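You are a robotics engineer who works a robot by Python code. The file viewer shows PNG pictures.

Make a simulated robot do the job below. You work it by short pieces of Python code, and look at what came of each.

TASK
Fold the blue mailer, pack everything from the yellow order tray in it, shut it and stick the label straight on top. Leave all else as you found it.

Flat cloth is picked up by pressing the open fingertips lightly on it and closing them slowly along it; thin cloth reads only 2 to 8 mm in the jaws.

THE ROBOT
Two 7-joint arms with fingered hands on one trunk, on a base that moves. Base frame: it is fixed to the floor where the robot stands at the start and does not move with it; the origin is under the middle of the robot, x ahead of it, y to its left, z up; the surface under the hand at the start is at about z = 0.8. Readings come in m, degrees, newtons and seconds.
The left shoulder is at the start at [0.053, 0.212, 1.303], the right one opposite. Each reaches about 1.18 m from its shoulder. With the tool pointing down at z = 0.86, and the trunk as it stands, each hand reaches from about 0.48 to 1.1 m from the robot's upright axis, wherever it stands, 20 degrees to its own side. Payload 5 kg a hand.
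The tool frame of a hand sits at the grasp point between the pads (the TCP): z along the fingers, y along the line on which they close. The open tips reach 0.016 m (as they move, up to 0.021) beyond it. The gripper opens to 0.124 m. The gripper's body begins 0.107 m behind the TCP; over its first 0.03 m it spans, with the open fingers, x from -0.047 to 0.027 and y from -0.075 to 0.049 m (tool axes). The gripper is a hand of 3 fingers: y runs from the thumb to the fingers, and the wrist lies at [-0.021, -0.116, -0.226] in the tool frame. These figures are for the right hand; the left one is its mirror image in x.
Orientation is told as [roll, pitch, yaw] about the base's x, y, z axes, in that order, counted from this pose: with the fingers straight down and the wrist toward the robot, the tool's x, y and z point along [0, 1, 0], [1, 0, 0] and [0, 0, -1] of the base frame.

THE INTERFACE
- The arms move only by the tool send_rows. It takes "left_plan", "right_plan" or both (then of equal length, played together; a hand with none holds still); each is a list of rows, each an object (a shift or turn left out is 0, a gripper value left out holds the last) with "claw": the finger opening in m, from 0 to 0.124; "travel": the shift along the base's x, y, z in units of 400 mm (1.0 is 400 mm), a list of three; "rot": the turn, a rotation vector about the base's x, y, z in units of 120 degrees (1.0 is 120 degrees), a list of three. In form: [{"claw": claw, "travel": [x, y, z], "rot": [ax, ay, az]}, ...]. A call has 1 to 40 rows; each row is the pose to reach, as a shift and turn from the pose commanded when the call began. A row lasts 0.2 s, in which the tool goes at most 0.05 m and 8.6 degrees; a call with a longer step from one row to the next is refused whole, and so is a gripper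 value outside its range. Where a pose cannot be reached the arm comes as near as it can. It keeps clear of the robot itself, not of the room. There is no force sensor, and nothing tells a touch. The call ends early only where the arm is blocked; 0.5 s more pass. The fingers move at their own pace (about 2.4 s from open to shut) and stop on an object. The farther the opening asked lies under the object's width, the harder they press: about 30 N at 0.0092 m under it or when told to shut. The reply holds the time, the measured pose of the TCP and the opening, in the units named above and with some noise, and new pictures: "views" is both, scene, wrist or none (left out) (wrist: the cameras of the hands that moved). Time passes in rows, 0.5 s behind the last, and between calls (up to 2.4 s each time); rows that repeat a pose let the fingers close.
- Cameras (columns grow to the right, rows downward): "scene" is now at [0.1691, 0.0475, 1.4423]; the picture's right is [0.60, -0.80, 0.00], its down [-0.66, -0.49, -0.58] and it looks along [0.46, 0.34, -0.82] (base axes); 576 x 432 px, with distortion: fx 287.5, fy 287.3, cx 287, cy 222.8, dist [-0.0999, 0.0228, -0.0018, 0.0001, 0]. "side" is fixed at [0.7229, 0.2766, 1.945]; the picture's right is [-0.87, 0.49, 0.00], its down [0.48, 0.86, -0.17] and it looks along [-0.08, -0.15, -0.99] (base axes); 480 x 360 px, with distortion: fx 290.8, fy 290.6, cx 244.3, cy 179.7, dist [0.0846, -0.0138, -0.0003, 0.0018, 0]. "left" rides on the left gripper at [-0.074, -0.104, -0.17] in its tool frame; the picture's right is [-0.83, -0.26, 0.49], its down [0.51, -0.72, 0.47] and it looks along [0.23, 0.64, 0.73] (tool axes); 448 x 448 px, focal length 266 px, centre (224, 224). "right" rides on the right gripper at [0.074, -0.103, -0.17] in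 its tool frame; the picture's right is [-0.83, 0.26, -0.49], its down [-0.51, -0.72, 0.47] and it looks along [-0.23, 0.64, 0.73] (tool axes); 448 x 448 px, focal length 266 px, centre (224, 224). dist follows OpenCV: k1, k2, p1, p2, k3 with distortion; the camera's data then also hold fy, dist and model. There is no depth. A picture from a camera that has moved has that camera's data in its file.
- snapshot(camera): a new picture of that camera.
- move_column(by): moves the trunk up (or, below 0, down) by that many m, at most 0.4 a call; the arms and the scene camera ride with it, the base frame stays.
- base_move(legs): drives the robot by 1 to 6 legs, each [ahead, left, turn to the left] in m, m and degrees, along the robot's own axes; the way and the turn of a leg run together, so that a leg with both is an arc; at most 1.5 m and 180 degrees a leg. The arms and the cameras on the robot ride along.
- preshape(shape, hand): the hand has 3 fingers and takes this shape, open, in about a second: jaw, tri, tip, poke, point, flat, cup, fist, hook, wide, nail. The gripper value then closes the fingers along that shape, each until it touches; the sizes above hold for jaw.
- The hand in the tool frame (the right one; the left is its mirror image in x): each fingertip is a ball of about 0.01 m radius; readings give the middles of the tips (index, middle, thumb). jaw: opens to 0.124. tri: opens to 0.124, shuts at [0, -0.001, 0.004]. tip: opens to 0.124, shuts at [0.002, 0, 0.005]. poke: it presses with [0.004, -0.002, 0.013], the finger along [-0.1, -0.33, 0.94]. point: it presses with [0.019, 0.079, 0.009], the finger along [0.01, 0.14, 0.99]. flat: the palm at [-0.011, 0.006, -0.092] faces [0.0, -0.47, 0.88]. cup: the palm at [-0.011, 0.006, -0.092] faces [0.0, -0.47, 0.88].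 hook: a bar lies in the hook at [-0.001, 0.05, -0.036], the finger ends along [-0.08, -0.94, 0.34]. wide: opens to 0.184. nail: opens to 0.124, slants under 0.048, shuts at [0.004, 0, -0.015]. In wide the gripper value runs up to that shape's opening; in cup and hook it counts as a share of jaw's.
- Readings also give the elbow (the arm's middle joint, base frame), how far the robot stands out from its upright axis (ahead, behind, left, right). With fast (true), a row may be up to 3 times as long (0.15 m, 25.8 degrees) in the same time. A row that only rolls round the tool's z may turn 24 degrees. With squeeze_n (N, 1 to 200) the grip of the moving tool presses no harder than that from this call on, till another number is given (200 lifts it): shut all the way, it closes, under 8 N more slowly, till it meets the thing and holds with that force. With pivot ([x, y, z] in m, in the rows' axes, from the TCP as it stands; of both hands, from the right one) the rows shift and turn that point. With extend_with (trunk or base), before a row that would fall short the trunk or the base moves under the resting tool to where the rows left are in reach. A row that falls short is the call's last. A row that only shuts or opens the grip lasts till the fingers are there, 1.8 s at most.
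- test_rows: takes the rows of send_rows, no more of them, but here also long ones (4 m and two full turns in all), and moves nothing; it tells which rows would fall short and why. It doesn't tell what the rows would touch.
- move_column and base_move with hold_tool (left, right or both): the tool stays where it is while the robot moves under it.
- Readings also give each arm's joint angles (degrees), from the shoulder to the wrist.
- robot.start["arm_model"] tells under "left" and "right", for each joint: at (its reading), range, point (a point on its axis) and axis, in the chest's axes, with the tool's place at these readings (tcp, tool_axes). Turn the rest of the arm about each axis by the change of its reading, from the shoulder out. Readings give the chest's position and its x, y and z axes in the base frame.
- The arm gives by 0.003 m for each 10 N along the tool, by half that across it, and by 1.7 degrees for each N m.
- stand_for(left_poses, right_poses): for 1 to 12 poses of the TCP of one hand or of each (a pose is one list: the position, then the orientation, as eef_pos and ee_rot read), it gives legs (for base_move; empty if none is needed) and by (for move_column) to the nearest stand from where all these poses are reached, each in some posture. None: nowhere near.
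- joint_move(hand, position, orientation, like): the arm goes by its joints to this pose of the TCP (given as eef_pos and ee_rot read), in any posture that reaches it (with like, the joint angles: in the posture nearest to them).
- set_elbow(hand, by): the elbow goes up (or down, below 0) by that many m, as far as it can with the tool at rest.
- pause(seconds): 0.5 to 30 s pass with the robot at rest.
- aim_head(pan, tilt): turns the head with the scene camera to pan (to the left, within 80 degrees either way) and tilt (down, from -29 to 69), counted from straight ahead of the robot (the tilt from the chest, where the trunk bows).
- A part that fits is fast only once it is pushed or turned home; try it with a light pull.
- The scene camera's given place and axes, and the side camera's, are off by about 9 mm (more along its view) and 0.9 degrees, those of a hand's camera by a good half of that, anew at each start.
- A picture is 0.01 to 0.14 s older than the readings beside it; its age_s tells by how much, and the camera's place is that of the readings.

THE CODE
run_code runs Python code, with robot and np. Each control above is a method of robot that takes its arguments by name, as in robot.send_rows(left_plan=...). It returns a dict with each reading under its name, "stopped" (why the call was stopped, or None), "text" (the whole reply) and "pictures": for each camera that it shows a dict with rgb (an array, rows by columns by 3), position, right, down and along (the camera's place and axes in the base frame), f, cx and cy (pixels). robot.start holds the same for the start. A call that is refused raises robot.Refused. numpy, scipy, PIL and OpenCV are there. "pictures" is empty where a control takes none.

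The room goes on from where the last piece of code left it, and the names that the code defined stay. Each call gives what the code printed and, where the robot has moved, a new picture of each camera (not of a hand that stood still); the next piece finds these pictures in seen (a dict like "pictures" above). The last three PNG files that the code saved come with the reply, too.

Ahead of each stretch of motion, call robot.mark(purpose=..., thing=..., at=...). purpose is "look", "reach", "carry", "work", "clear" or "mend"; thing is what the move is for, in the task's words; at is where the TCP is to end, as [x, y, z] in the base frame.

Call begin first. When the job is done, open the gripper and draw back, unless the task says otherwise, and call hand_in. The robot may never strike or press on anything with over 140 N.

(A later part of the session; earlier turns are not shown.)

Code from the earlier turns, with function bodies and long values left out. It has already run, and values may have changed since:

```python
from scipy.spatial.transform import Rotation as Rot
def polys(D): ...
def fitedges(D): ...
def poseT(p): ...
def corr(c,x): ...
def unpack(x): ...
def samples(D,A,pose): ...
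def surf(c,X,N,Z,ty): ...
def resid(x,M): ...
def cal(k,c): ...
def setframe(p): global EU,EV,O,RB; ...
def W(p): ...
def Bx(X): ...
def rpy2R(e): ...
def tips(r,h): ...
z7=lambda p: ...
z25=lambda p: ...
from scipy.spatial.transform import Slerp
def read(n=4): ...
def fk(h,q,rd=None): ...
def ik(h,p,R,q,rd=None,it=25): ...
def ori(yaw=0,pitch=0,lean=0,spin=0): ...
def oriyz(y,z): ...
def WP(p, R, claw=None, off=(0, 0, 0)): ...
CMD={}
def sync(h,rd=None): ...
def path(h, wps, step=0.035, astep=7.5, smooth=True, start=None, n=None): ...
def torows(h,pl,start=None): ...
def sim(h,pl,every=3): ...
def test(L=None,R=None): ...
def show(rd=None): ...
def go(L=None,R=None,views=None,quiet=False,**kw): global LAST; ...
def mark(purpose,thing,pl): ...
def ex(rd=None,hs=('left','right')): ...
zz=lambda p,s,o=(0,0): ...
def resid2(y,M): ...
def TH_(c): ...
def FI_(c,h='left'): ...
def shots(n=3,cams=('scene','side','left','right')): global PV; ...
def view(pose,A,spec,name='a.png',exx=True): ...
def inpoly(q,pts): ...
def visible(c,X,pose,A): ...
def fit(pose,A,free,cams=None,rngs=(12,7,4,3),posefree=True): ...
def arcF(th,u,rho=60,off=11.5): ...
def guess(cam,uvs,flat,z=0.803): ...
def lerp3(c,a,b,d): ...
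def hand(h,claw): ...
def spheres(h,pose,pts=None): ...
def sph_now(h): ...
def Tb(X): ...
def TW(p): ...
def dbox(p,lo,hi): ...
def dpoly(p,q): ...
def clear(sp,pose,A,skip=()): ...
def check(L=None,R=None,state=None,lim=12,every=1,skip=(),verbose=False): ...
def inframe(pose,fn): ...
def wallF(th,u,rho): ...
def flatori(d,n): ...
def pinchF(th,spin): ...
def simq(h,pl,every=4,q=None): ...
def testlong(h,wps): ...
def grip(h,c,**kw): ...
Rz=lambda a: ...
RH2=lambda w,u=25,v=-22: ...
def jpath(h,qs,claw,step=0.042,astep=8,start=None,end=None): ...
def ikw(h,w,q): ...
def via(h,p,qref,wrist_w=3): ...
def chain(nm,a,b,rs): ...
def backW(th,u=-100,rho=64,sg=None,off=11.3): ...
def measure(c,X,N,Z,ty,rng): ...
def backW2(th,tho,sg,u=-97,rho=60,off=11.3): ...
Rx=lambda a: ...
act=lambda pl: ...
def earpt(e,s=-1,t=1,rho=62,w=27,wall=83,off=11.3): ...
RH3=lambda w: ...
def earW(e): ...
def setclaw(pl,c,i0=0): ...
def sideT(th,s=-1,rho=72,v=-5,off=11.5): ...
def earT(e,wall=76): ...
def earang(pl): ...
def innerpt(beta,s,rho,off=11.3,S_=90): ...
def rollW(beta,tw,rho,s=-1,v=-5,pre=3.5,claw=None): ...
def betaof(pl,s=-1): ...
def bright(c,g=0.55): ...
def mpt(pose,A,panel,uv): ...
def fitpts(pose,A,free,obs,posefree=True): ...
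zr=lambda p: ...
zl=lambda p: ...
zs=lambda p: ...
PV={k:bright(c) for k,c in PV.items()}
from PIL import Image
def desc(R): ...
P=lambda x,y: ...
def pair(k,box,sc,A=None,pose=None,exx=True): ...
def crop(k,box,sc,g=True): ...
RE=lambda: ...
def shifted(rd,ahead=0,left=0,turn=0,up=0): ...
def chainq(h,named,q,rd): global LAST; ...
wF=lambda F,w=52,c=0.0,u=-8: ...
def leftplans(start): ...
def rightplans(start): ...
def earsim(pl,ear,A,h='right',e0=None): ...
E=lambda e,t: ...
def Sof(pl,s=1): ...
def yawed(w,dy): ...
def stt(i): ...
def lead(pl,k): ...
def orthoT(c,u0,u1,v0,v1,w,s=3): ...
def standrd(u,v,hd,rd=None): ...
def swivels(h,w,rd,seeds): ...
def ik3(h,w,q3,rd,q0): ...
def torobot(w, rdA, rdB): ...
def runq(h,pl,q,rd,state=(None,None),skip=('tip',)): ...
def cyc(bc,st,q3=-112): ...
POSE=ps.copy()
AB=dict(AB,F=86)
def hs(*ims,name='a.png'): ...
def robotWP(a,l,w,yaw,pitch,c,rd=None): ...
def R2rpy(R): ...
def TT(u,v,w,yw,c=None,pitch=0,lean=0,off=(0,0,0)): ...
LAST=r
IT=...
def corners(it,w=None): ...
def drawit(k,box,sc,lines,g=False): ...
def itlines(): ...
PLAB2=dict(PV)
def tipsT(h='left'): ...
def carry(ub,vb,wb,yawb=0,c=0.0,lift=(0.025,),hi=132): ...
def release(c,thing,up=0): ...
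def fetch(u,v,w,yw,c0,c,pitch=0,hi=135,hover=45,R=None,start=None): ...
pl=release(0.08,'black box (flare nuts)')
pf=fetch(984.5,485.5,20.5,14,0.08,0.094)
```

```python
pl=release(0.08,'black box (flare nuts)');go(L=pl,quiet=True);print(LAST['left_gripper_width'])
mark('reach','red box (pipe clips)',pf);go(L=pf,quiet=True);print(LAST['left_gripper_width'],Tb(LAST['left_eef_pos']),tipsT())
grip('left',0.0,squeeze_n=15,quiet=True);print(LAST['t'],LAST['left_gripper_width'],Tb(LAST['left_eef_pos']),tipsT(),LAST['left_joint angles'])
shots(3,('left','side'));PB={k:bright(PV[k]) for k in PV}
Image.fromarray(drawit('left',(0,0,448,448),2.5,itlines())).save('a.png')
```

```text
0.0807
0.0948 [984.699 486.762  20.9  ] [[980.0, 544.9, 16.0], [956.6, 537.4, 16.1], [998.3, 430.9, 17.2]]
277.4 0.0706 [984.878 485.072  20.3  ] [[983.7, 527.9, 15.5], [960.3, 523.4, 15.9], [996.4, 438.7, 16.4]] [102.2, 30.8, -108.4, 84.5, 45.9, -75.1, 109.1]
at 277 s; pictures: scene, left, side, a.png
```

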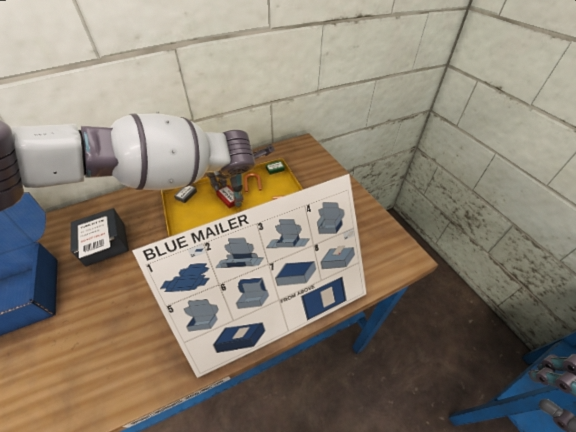

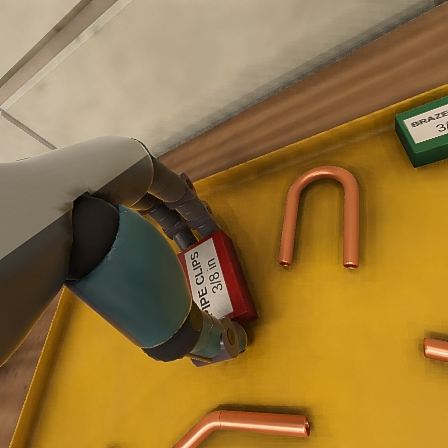

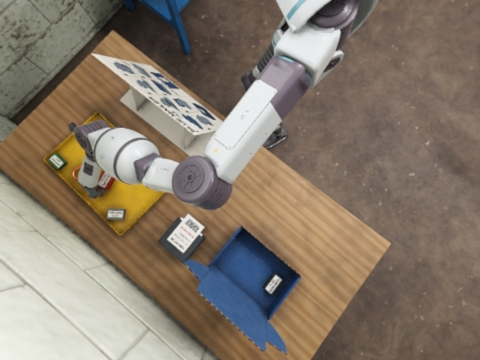

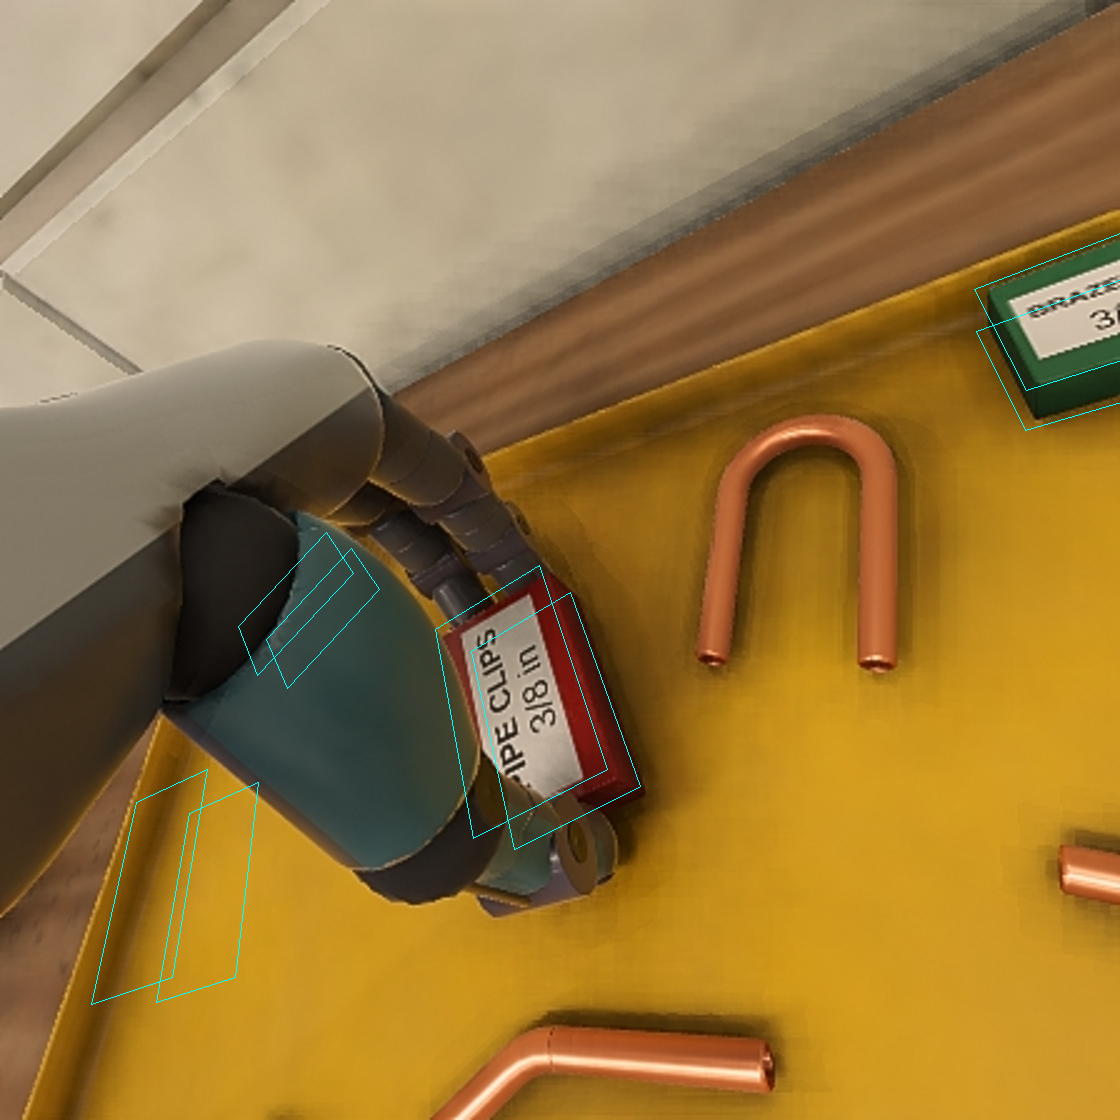

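```python
PRED=dict(PV)
pl=carry(-36,-2,21)
test(L=pl);check(L=[(p,R,0.07) for p,R,c in pl],state=(POSE,AB),lim=10)
mark('carry','red box (pipe clips)',pl)
go(L=pl)
shots(2,('left','side'));PB={k:bright(PV[k]) for k in PV}
hs(crop('left',(100,150,340,400),3.6),np.array(orthoT(PRED['left'],930,1200,340,610,7.7,3.4)))
```

```text
every row is in reach
left fingertips at the last pose, as now bent (base frame): [[0.794, 0.454, 0.817], [0.786, 0.477, 0.817], [0.707, 0.429, 0.818]]
t 282.9 stopped None chest [ 455. -694.  505.]
l tcp [-36.319  -2.334  25.3  ] err [-0.319 -0.334  4.3  ] 0.2deg grip 0.0664 tips [[-27.1, 38.3, 20.8], [-52.5, 39.9, 20.5], [-36.6, -49.5, 20.7]] el [-196. -473.  480.] q [ 110.  106. -120.  104.   48.  -29.   52.]
r tcp [ 933.654 -690.551  131.   ] err [-0.353 -0.075  0.5  ] 0.1deg grip 0.0427 tips [[925.1, -664.1, 147.6], [950.1, -664.6, 148.1], [933.8, -712.2, 107.7]] el [  576. -1153.   223.] q [-35.   8.  54. 132. 121. -57. -79.]
at 283 s; pictures: scene, left, side, a.png
```

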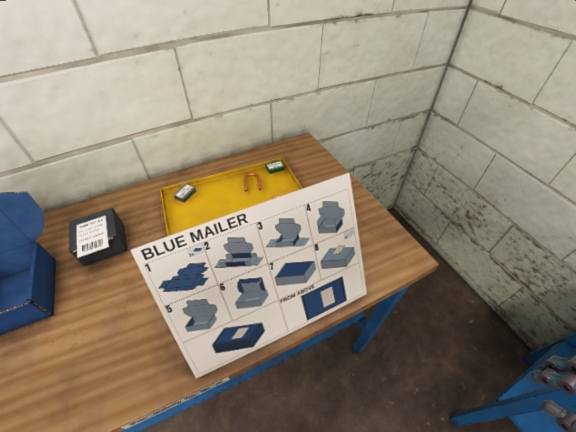

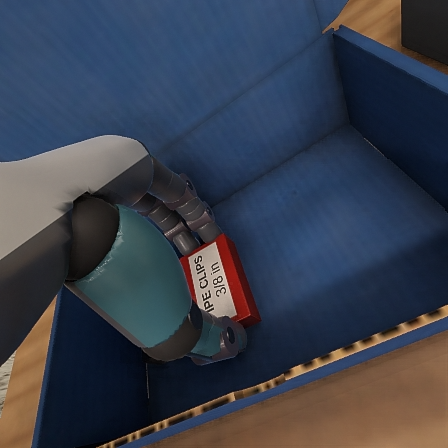

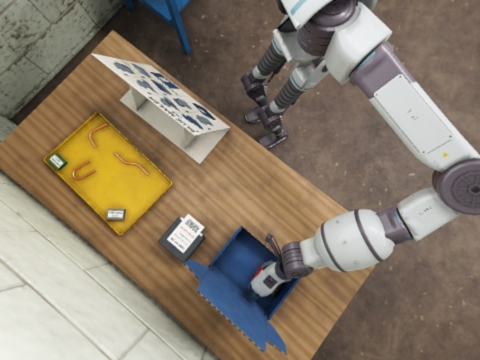

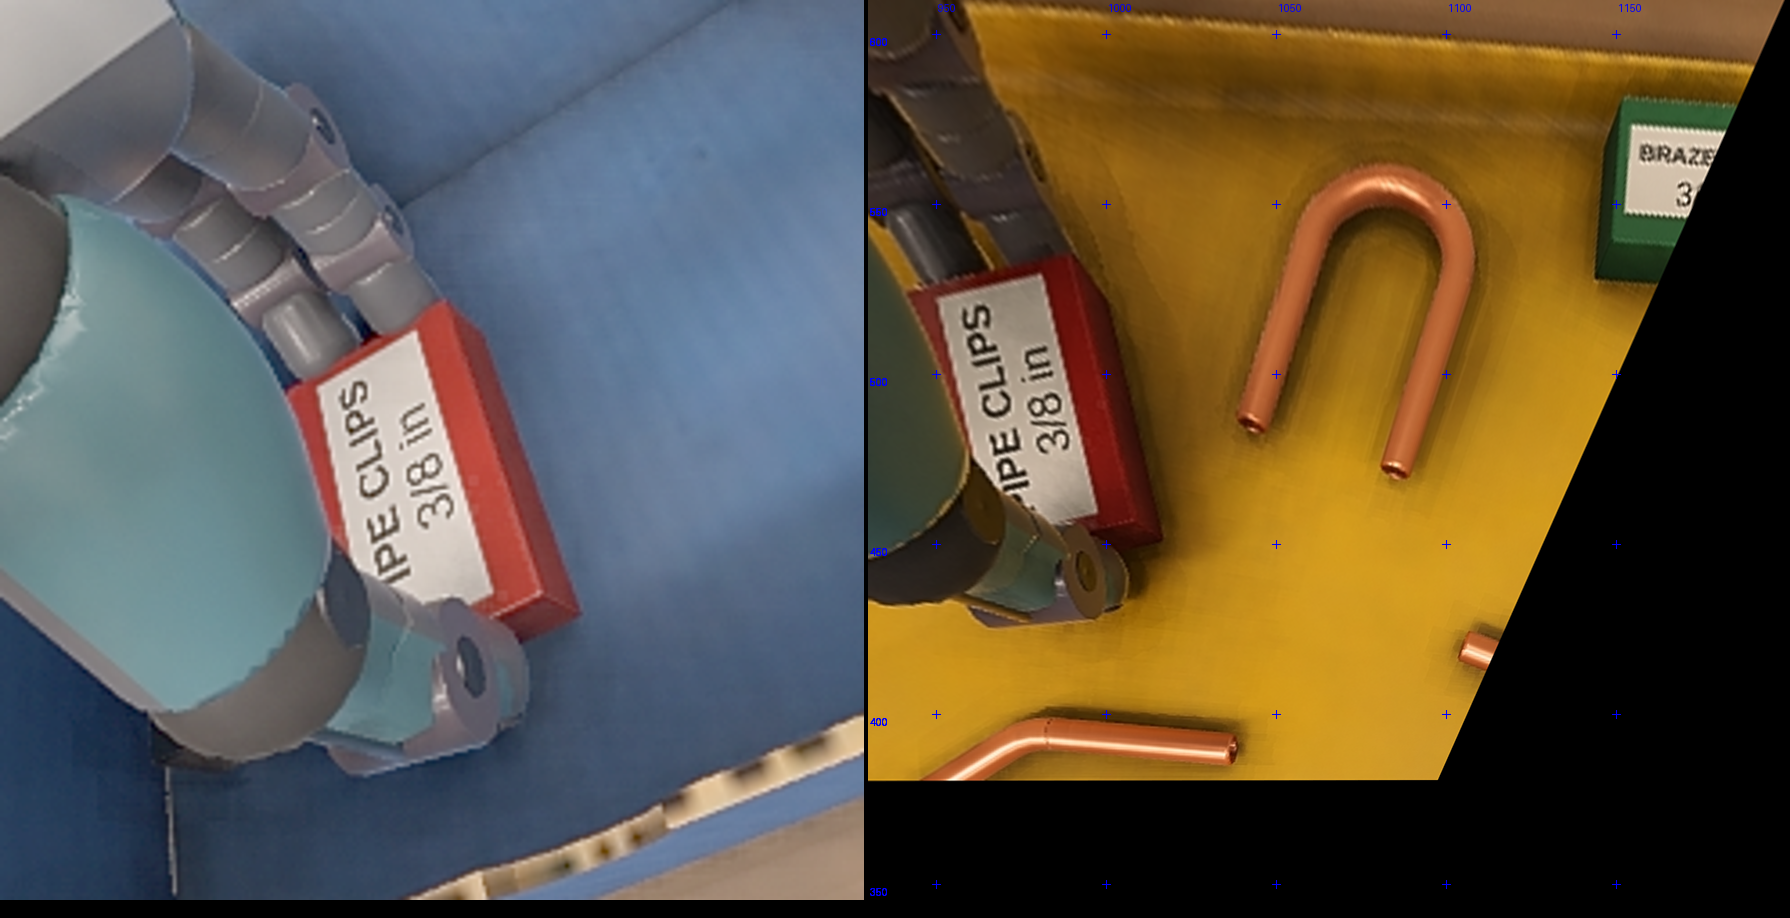

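```python
hs(np.array(orthoT(PLAB2['left'],780,930,500,640,19,6)),np.array(orthoT(PRED['left'],1060,1200,490,630,20,6)))
```

```text
at 283 s; pictures: a.png
```

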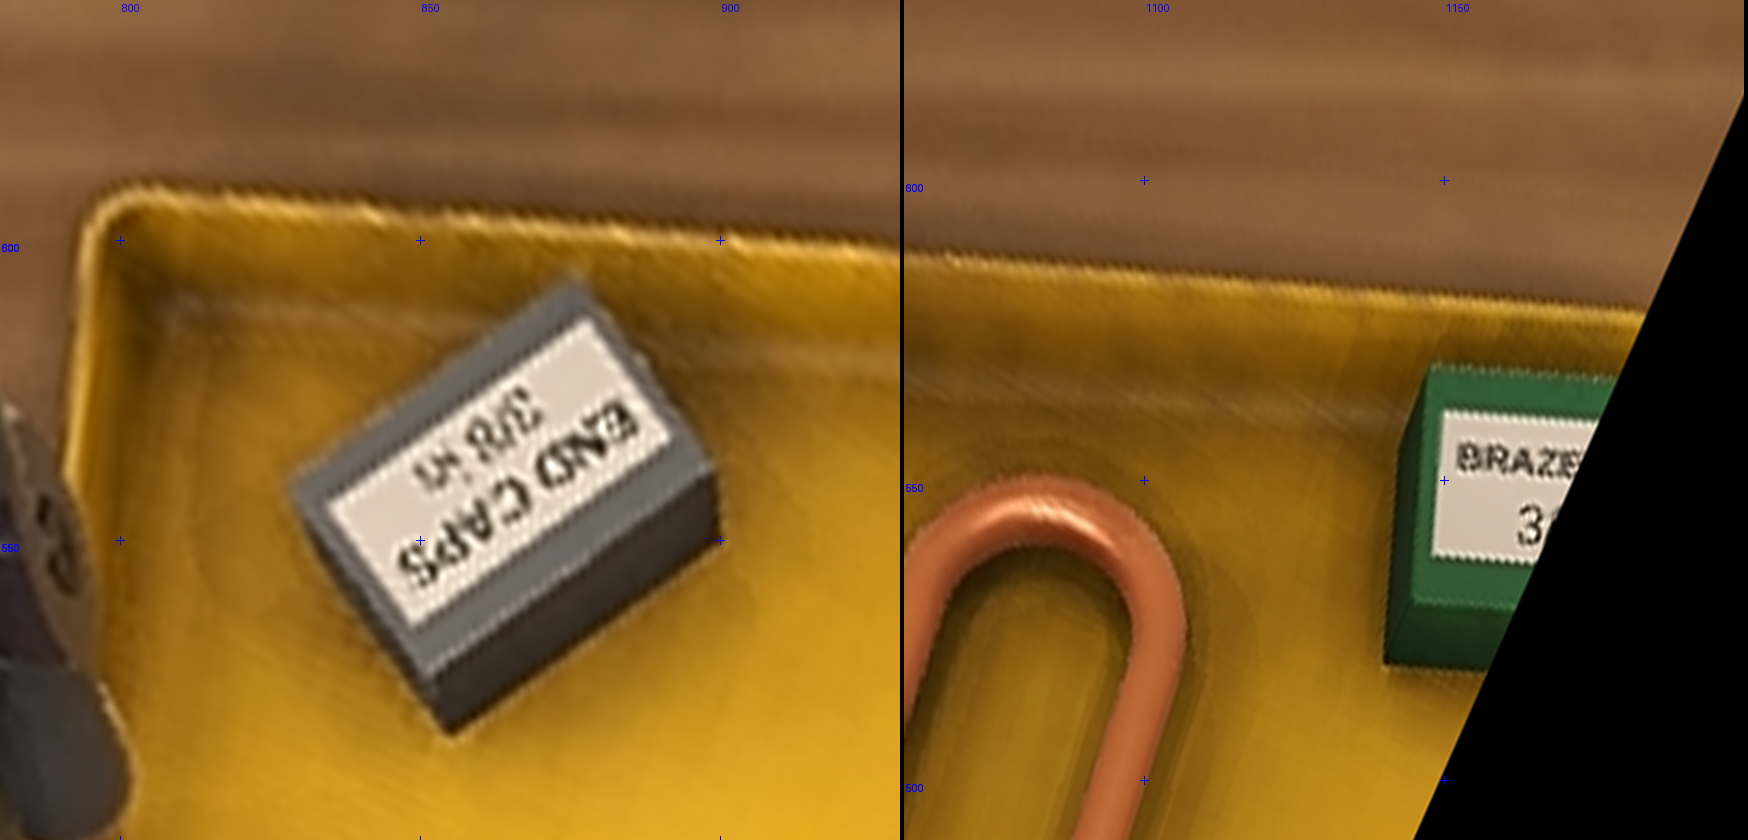

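```python
d_=np.array([.809,.588]);n_=np.array([-.588,.809]);g_=np.array([863.3,561.5])-8*d_-2.5*n_
pf=fetch(g_[0],g_[1],19.5,36,0.084,0.051,pitch=3)
pl=release(0.084,'red box (pipe clips)')
test(L=pl+pf);check(L=pl+pf,state=(POSE,AB),lim=9,verbose=30)
go(L=pl,quiet=True);print(LAST['left_gripper_width'],Bx(LAST['left_eef_pos']))
k=len(pf)-2
mark('reach','grey box (end caps)',pf);go(L=pf[:k],quiet=True);print(LAST['left_gripper_width'],Tb(LAST['left_eef_pos']),tipsT())
shots(2,('left','side'));PB={k:bright(PV[k]) for k in PV}
IT['grey']=dict(c=(863.3,561.5),L=59.5,Wd=39,a=36,top=19)
tl=tips(LAST,'left');drop=CMD['left'][0]-pf[-1][0]
hs(drawit('left',(130,150,330,380),4,itlines()+[np.array([t,t-drop]) for t in tl]),crop('side',(215,220,310,320),8))
```

```text
every row is in reach
left fingertips at the last pose, as now bent (base frame): [[1.142, 0.02, 0.817], [1.122, 0.035, 0.817], [1.088, -0.049, 0.814]]
0  l q[ 110  105 -121  104   48  -29   52] el[141 -74 483]
21  l q[ 102   37 -107   80   48  -82  118] el[547 276 421]
0.0857 [-36.991  -0.775  21.1  ]
0.0508 [859.561 551.818  51.2  ] [[845.5, 586.2, 47.9], [826.4, 571.2, 47.7], [880.9, 522.5, 45.4]]
at 289 s; pictures: scene, left, side, a.png
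```

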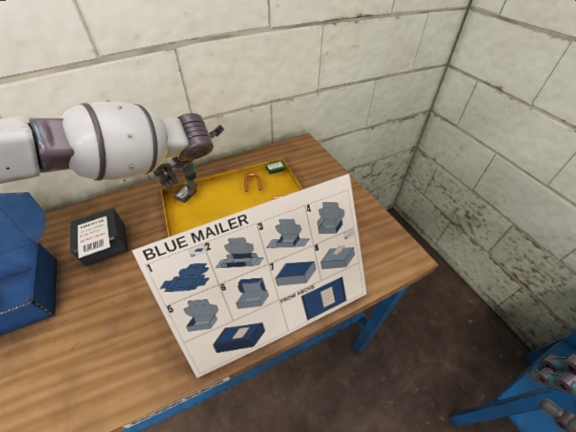

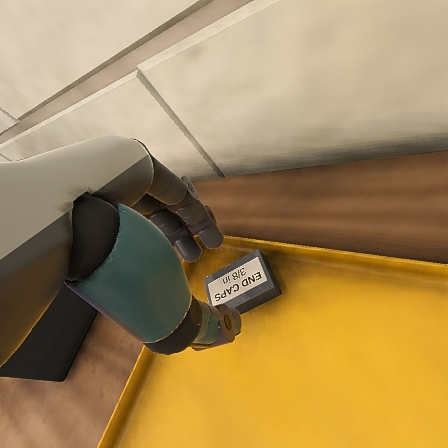

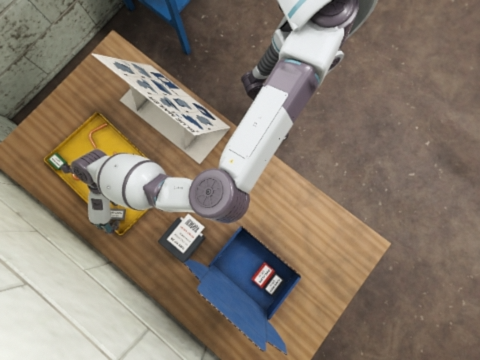

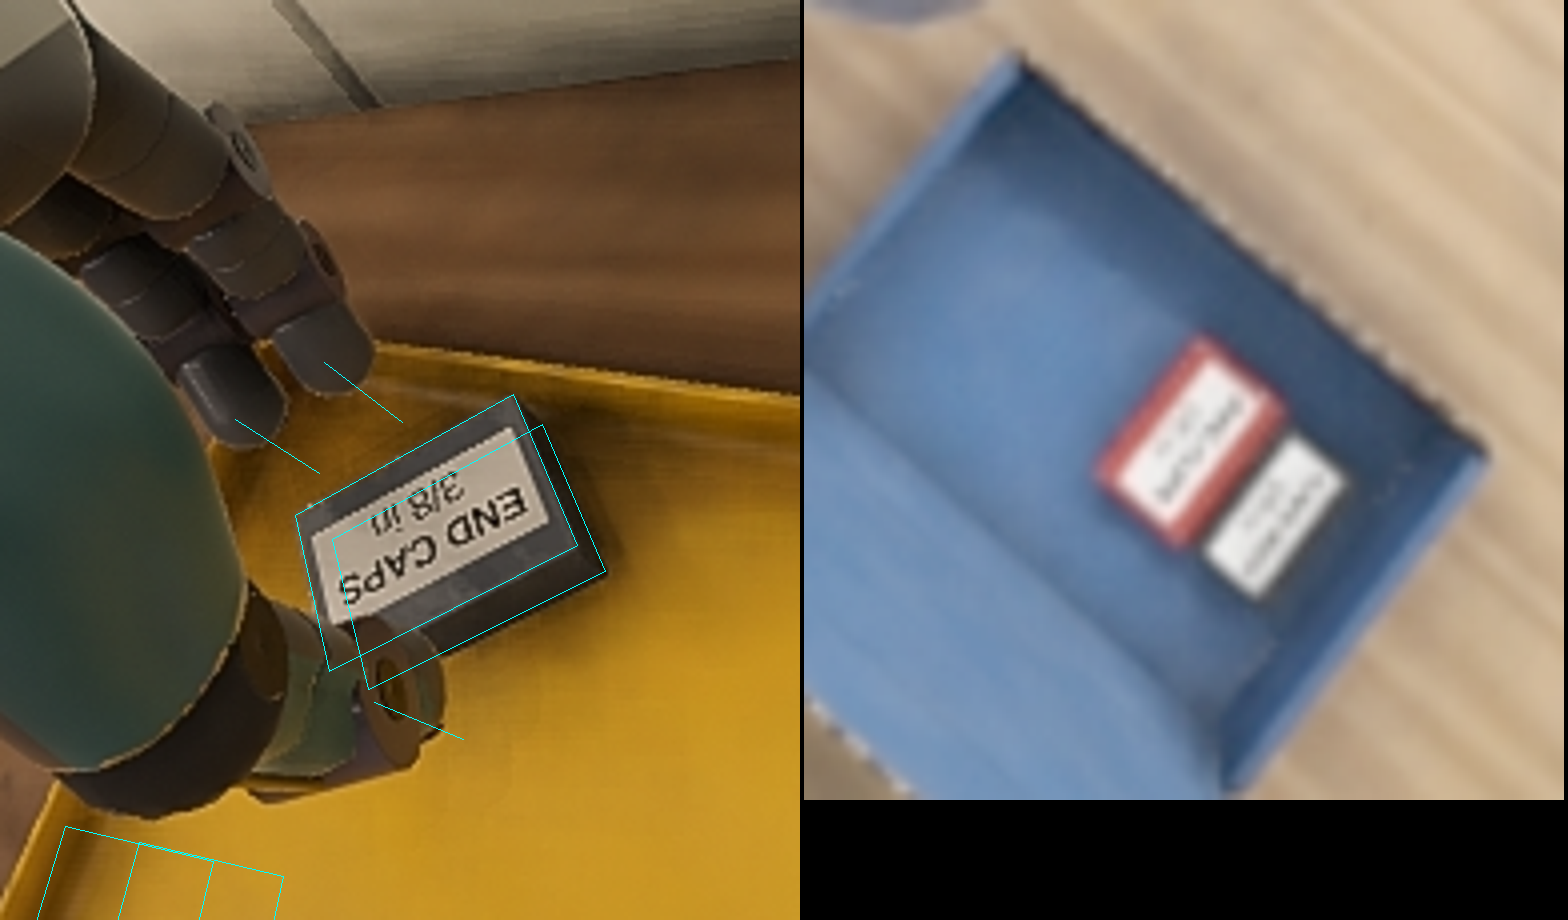

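```python
pl=path('left',[TT(g_[0]+0.5,g_[1],19.5,36,0.051,pitch=3)+(0.012,)])
go(L=pl,quiet=True);print(LAST['left_gripper_width'],Tb(LAST['left_eef_pos']),tipsT())
grip('left',0.0,squeeze_n=12,quiet=True);print(LAST['t'],LAST['left_gripper_width'],Tb(LAST['left_eef_pos']),tipsT(),LAST['left_joint angles'])
shots(2,('left',));PB={k:bright(PV[k]) for k in PV}
hs(drawit('left',(130,150,330,380),4,itlines()))
```

```text
0.0509 [859.688 555.866  21.8  ] [[845.8, 590.2, 18.4], [826.6, 575.3, 18.1], [882.0, 527.1, 16.7]]
291.1 0.036 [860.076 555.493  21.4  ] [[852.0, 582.9, 17.7], [831.8, 568.1, 18.1], [877.0, 532.0, 17.0]] [101.9, 36.7, -108.0, 79.6, 48.4, -81.5, 118.6]
at 291 s; pictures: scene, left, side, a.png
```

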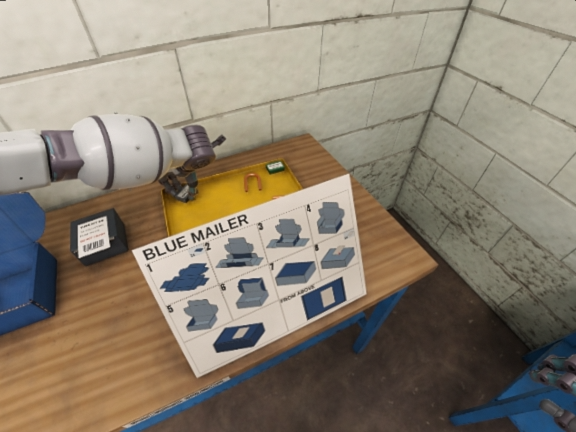

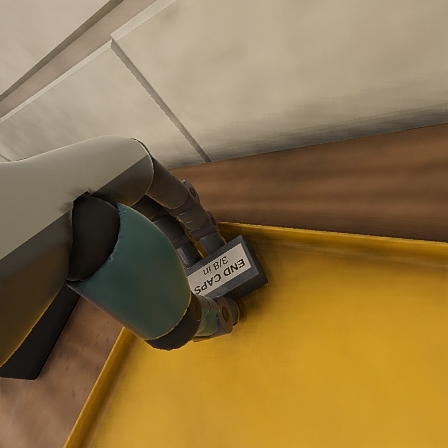

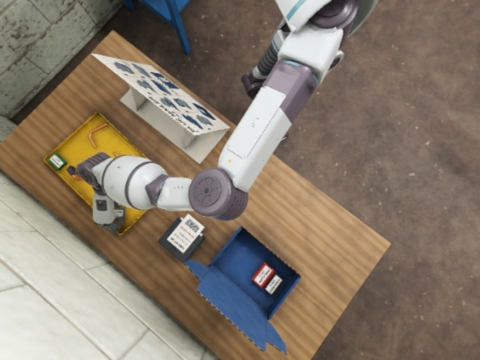

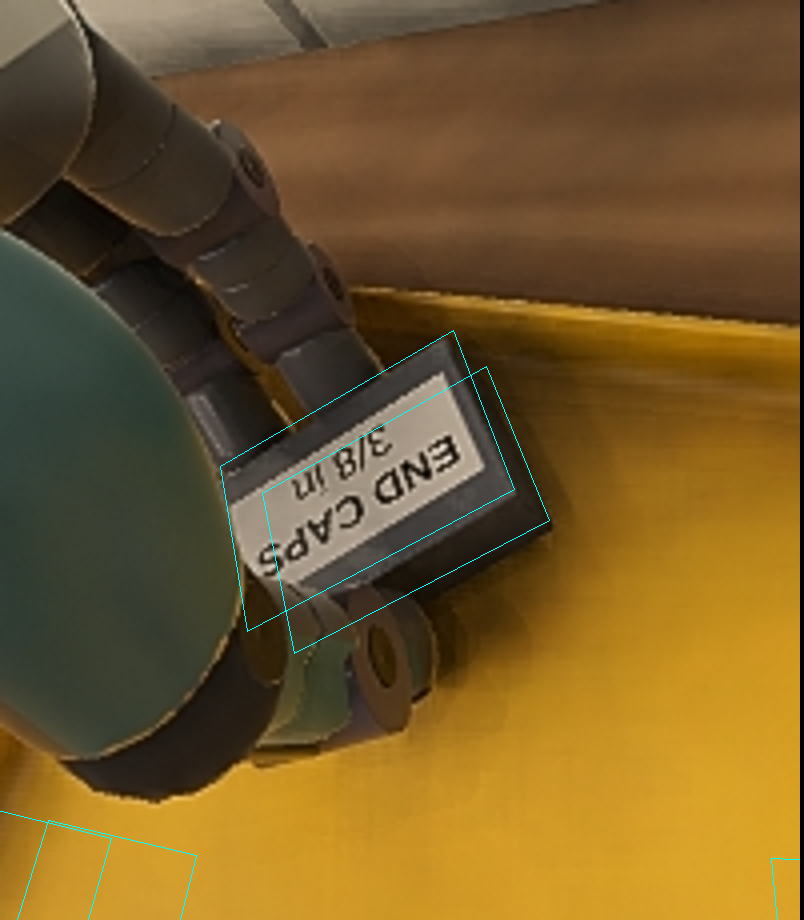

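```python
pl=carry(15,-2,21.8,ori(yaw=0,pitch=3),lift=(0.014,))
test(L=pl);check(L=[(p,R,0.04) for p,R,c in pl],state=(POSE,AB),lim=10)
mark('carry','grey box (end caps)',pl)
go(L=pl[:3],quiet=True);print(LAST['left_gripper_width'],Tb(LAST['left_eef_pos']))
if LAST['left_gripper_width']>0.028:
    go(L=pl[3:])
shots(2,('left','side'));PB={k:bright(PV[k]) for k in PV}
hs(crop('left',(100,150,340,400),3.6))
```

```text
every row is in reach
left fingertips at the last pose, as now bent (base frame): [[0.799, 0.401, 0.819], [0.789, 0.424, 0.819], [0.743, 0.389, 0.818]]
0.0356 [858.106 554.888  55.4  ]
t 296.7 stopped None chest [ 453. -695.  510.]
l tcp [14.543 -2.448 21.2  ] err [-0.457 -0.448 -0.6  ] 0.1deg grip 0.0356 tips [[23.4, 24.5, 19.0], [-1.0, 24.3, 18.1], [14.4, -31.4, 16.7]] el [-189. -455.  479.] q [ 112.  104. -125.  109.   33.  -32.   68.]
r tcp [ 934.675 -689.88   132.2  ] err [0.667 0.595 1.7  ] 0.1deg grip 0.0427 tips [[926.1, -663.4, 148.8], [951.1, -663.9, 149.3], [934.9, -711.6, 108.9]] el [  572. -1152.   225.] q [-36.   8.  54. 132. 121. -57. -79.]
at 297 s; pictures: scene, left, side, a.png
```

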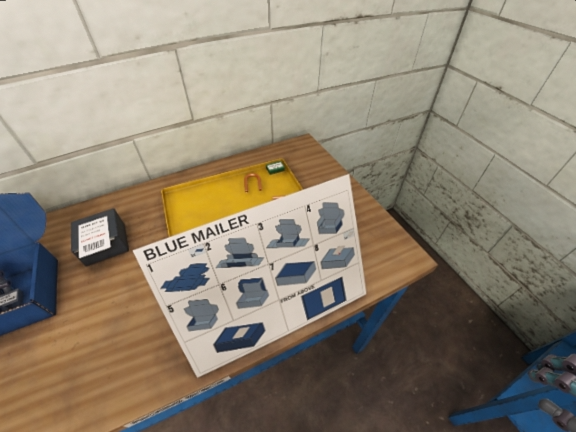

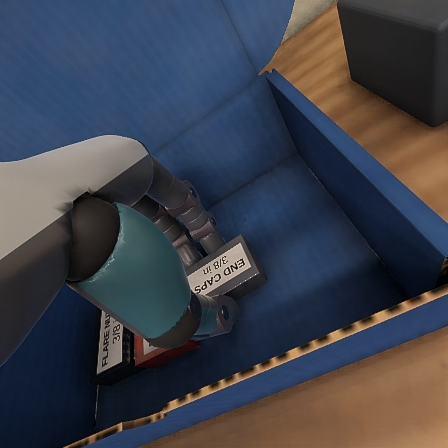

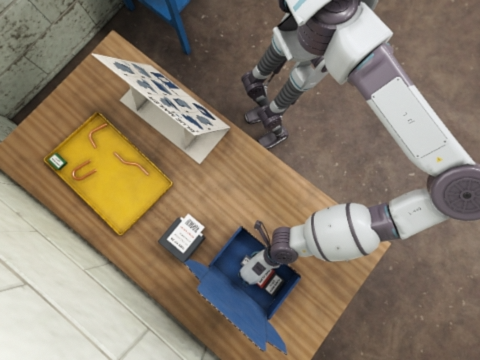

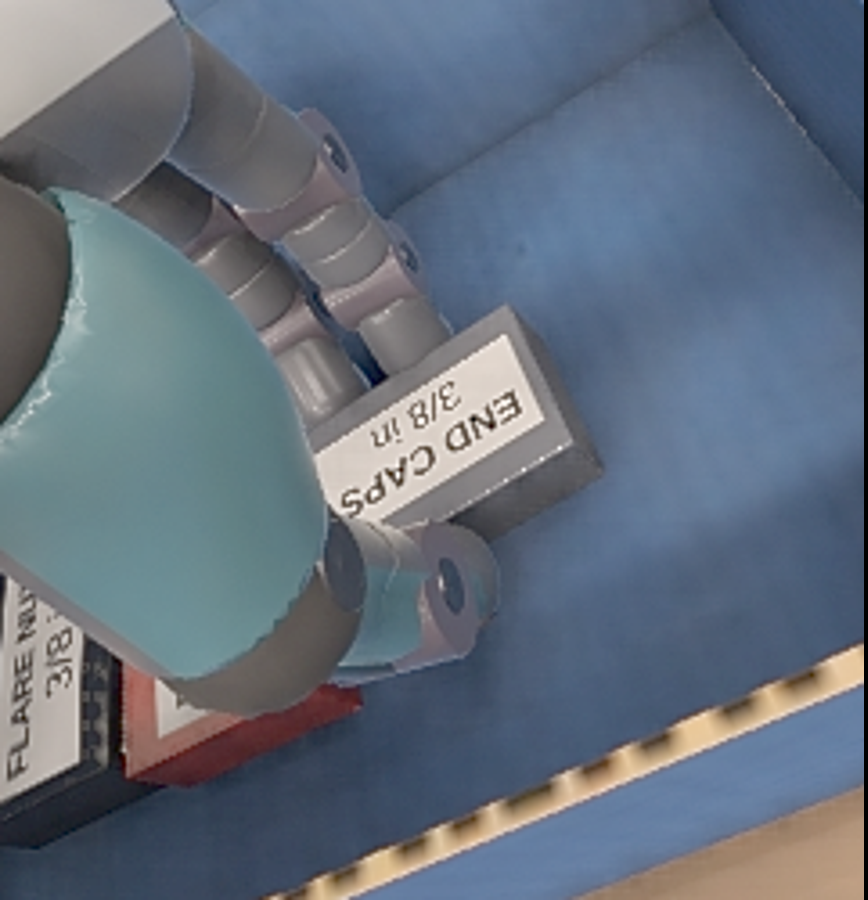

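```python
cG=0.10;yG=-4.4
wA=TT(1173,572,42,yG,cG,pitch=6.5,off=FI_(cG));pA=Tb(wA[0]);print(pA)
pl=release(0.05,'grey box (end caps)')
pf=fetch(pA[0],pA[1],pA[2],yG,0.05,cG,pitch=6.5,hover=28)
test(L=pl+pf);check(L=pl+pf,state=(POSE,AB),lim=30,verbose=30,skip=('tip','dip','pip','mid','prox','thip','mcp'))
go(L=pl,quiet=True);print(LAST['left_gripper_width'],Bx(LAST['left_eef_pos']))
mark('reach','green box in the yellow order tray',pf);go(L=pf,quiet=True);print(LAST['left_gripper_width'],Tb(LAST['left_eef_pos']),tipsT(),LAST['left_joint angles'])
shots(3,('left','side'));PB={k:bright(PV[k]) for k in PV};PGR=dict(PV)
hs(crop('left',(150,170,330,380),4.2,False),np.array(orthoT(PV['left'],1100,1240,470,610,20,6)))
```

```text
[1171.874  511.751   39.977]
every row is in reach
left fingertips at the last pose, as now bent (base frame): [[1.219, -0.316, 0.84], [1.211, -0.293, 0.838], [1.163, -0.325, 0.834]]
0  l q[ 112  104 -125  109   33  -32   68] el[144 -61 481]
28  l q[ 101   13 -107   64   42  -64   94] el[745 255 413]
0.0501 [14.71  -2.299 21.6  ]
0.0977 [1171.936  511.257   39.6  ] [[1184.5, 569.7, 41.0], [1161.3, 572.8, 41.0], [1166.9, 450.4, 29.7]] [100.9, 13.1, -106.1, 63.7, 41.7, -64.3, 93.6]
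at 304 s; pictures: scene, left, side, a.png
```

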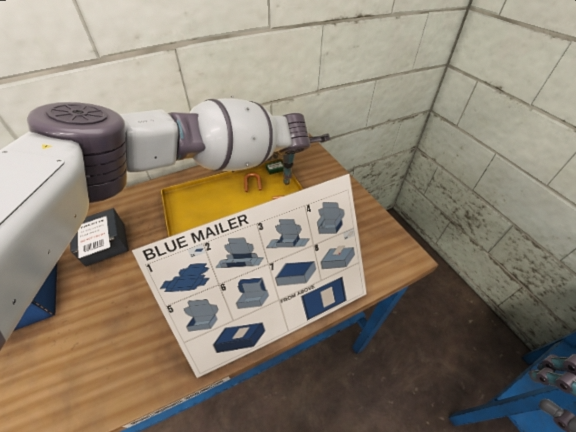

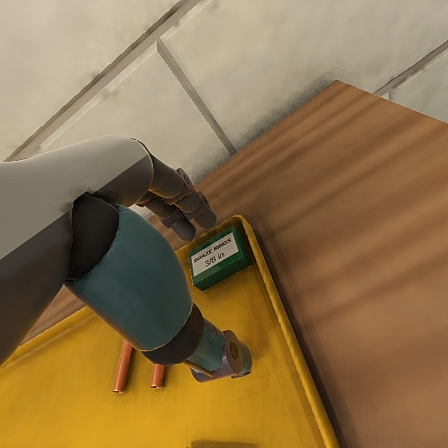

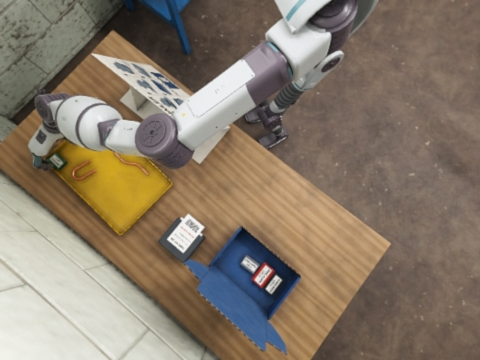

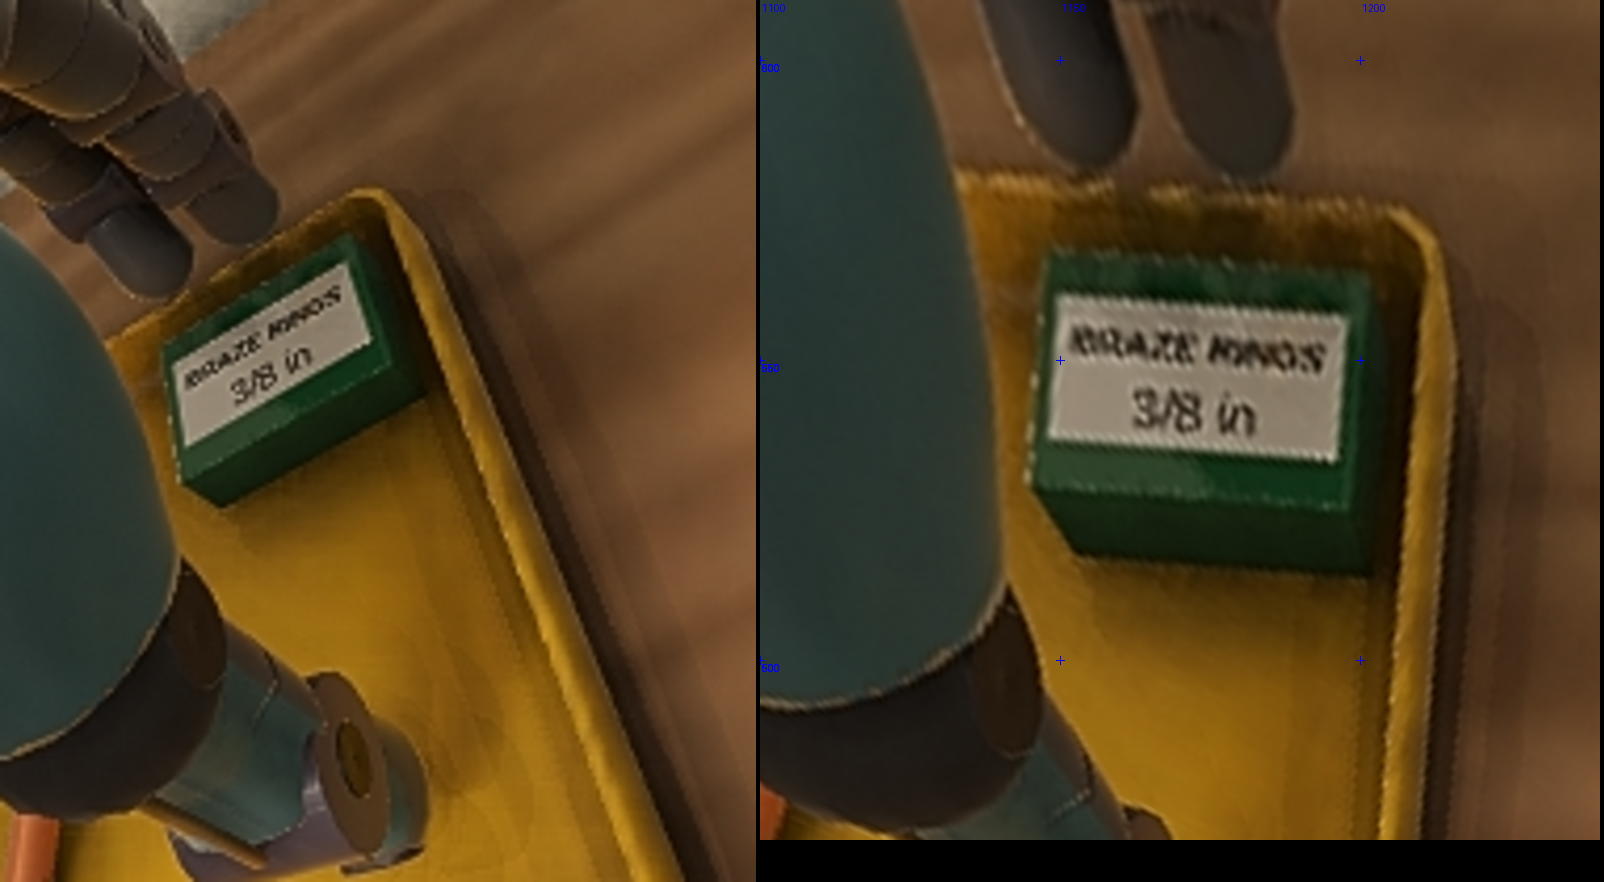

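```python
F_=lambda v,w,pt:TT(1173+(v-572)*0.077,v,w,yG,cG,pitch=pt,off=FI_(cG))
pl=path('left',[F_(572.8,28,6.5)+(0.008,),F_(570,26.5,6)+(0.003,),F_(562,24.5,5)+(0.004,)])
mark('work','green box (braze rings): rake it off the rim',pl)
go(L=pl,quiet=True);print(len(pl),LAST['left_gripper_width'],Tb(LAST['left_eef_pos']),Tb(CMD['left'][0]),tipsT())
shots(3,('left',));PB={k:bright(PV[k]) for k in PV}
hs(crop('left',(150,170,330,380),4.2,False),np.array(orthoT(PV['left'],1100,1240,470,610,20,6)))
```

```text
5 0.0987 [1171.077  505.132   26.6  ] [1171.102  501.719   24.052] [[1184.4, 567.4, 28.7], [1160.6, 567.6, 28.0], [1166.4, 444.1, 17.4]]
at 306 s; pictures: scene, left, side, a.png
```

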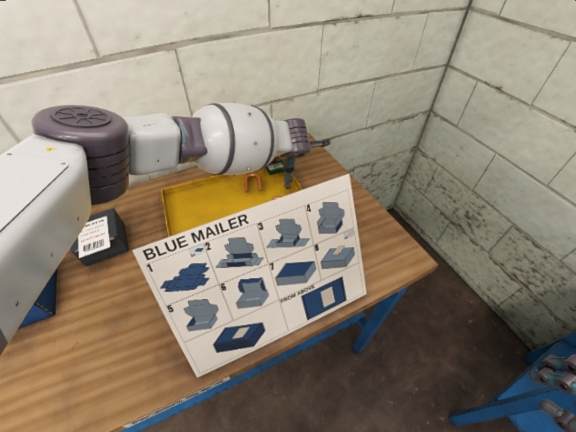

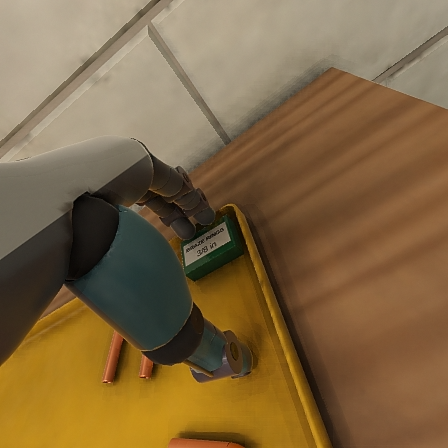

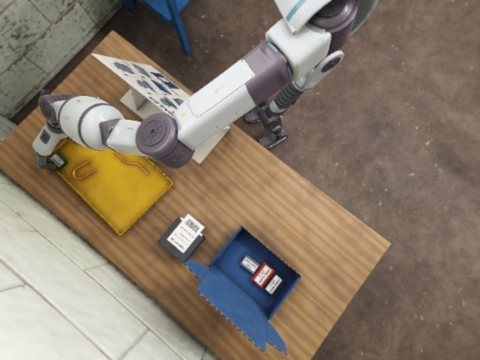

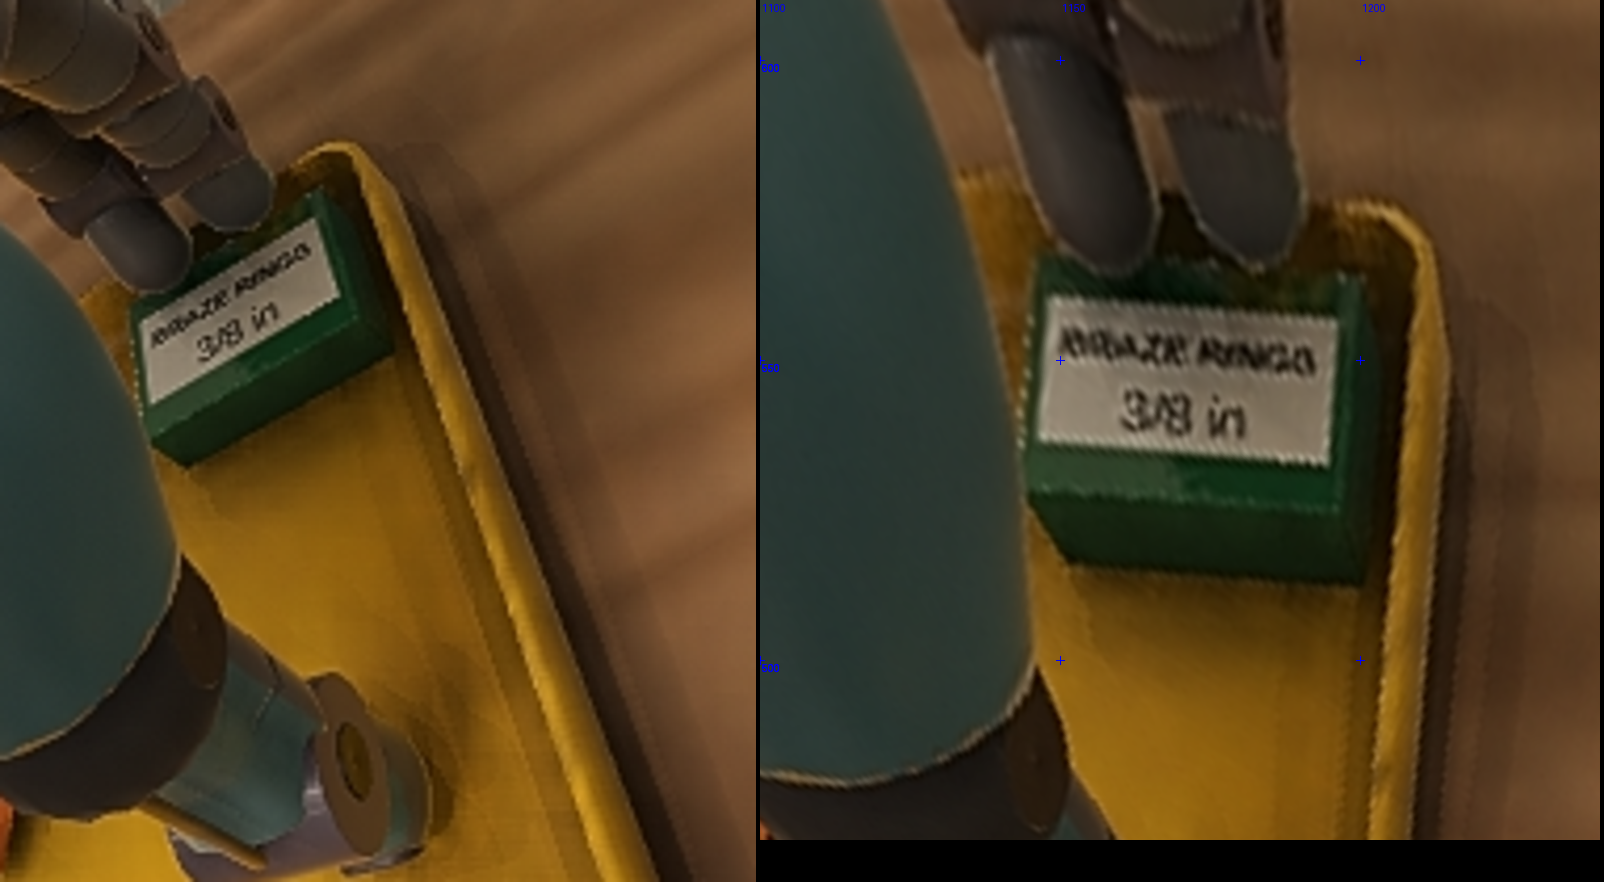

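```python
t=robot.test_rows(left_plan=[{'travel':[0,0,0]}]);print(t['text'])
s=robot.snapshot(camera='left');print(s.keys());print(s['text'][:600])
Image.fromarray(crop('left',(160,190,250,270),12,True)).save('a.png')
```

```text
every row is in reach
left fingertips at the last pose, as now bent (base frame): [[1.244, -0.308, 0.826], [1.235, -0.286, 0.825], [1.123, -0.337, 0.816]]
dict_keys(['stopped', 'text', 'taken', 'pictures'])
taken
at 306 s; pictures: scene, side, a.png
```

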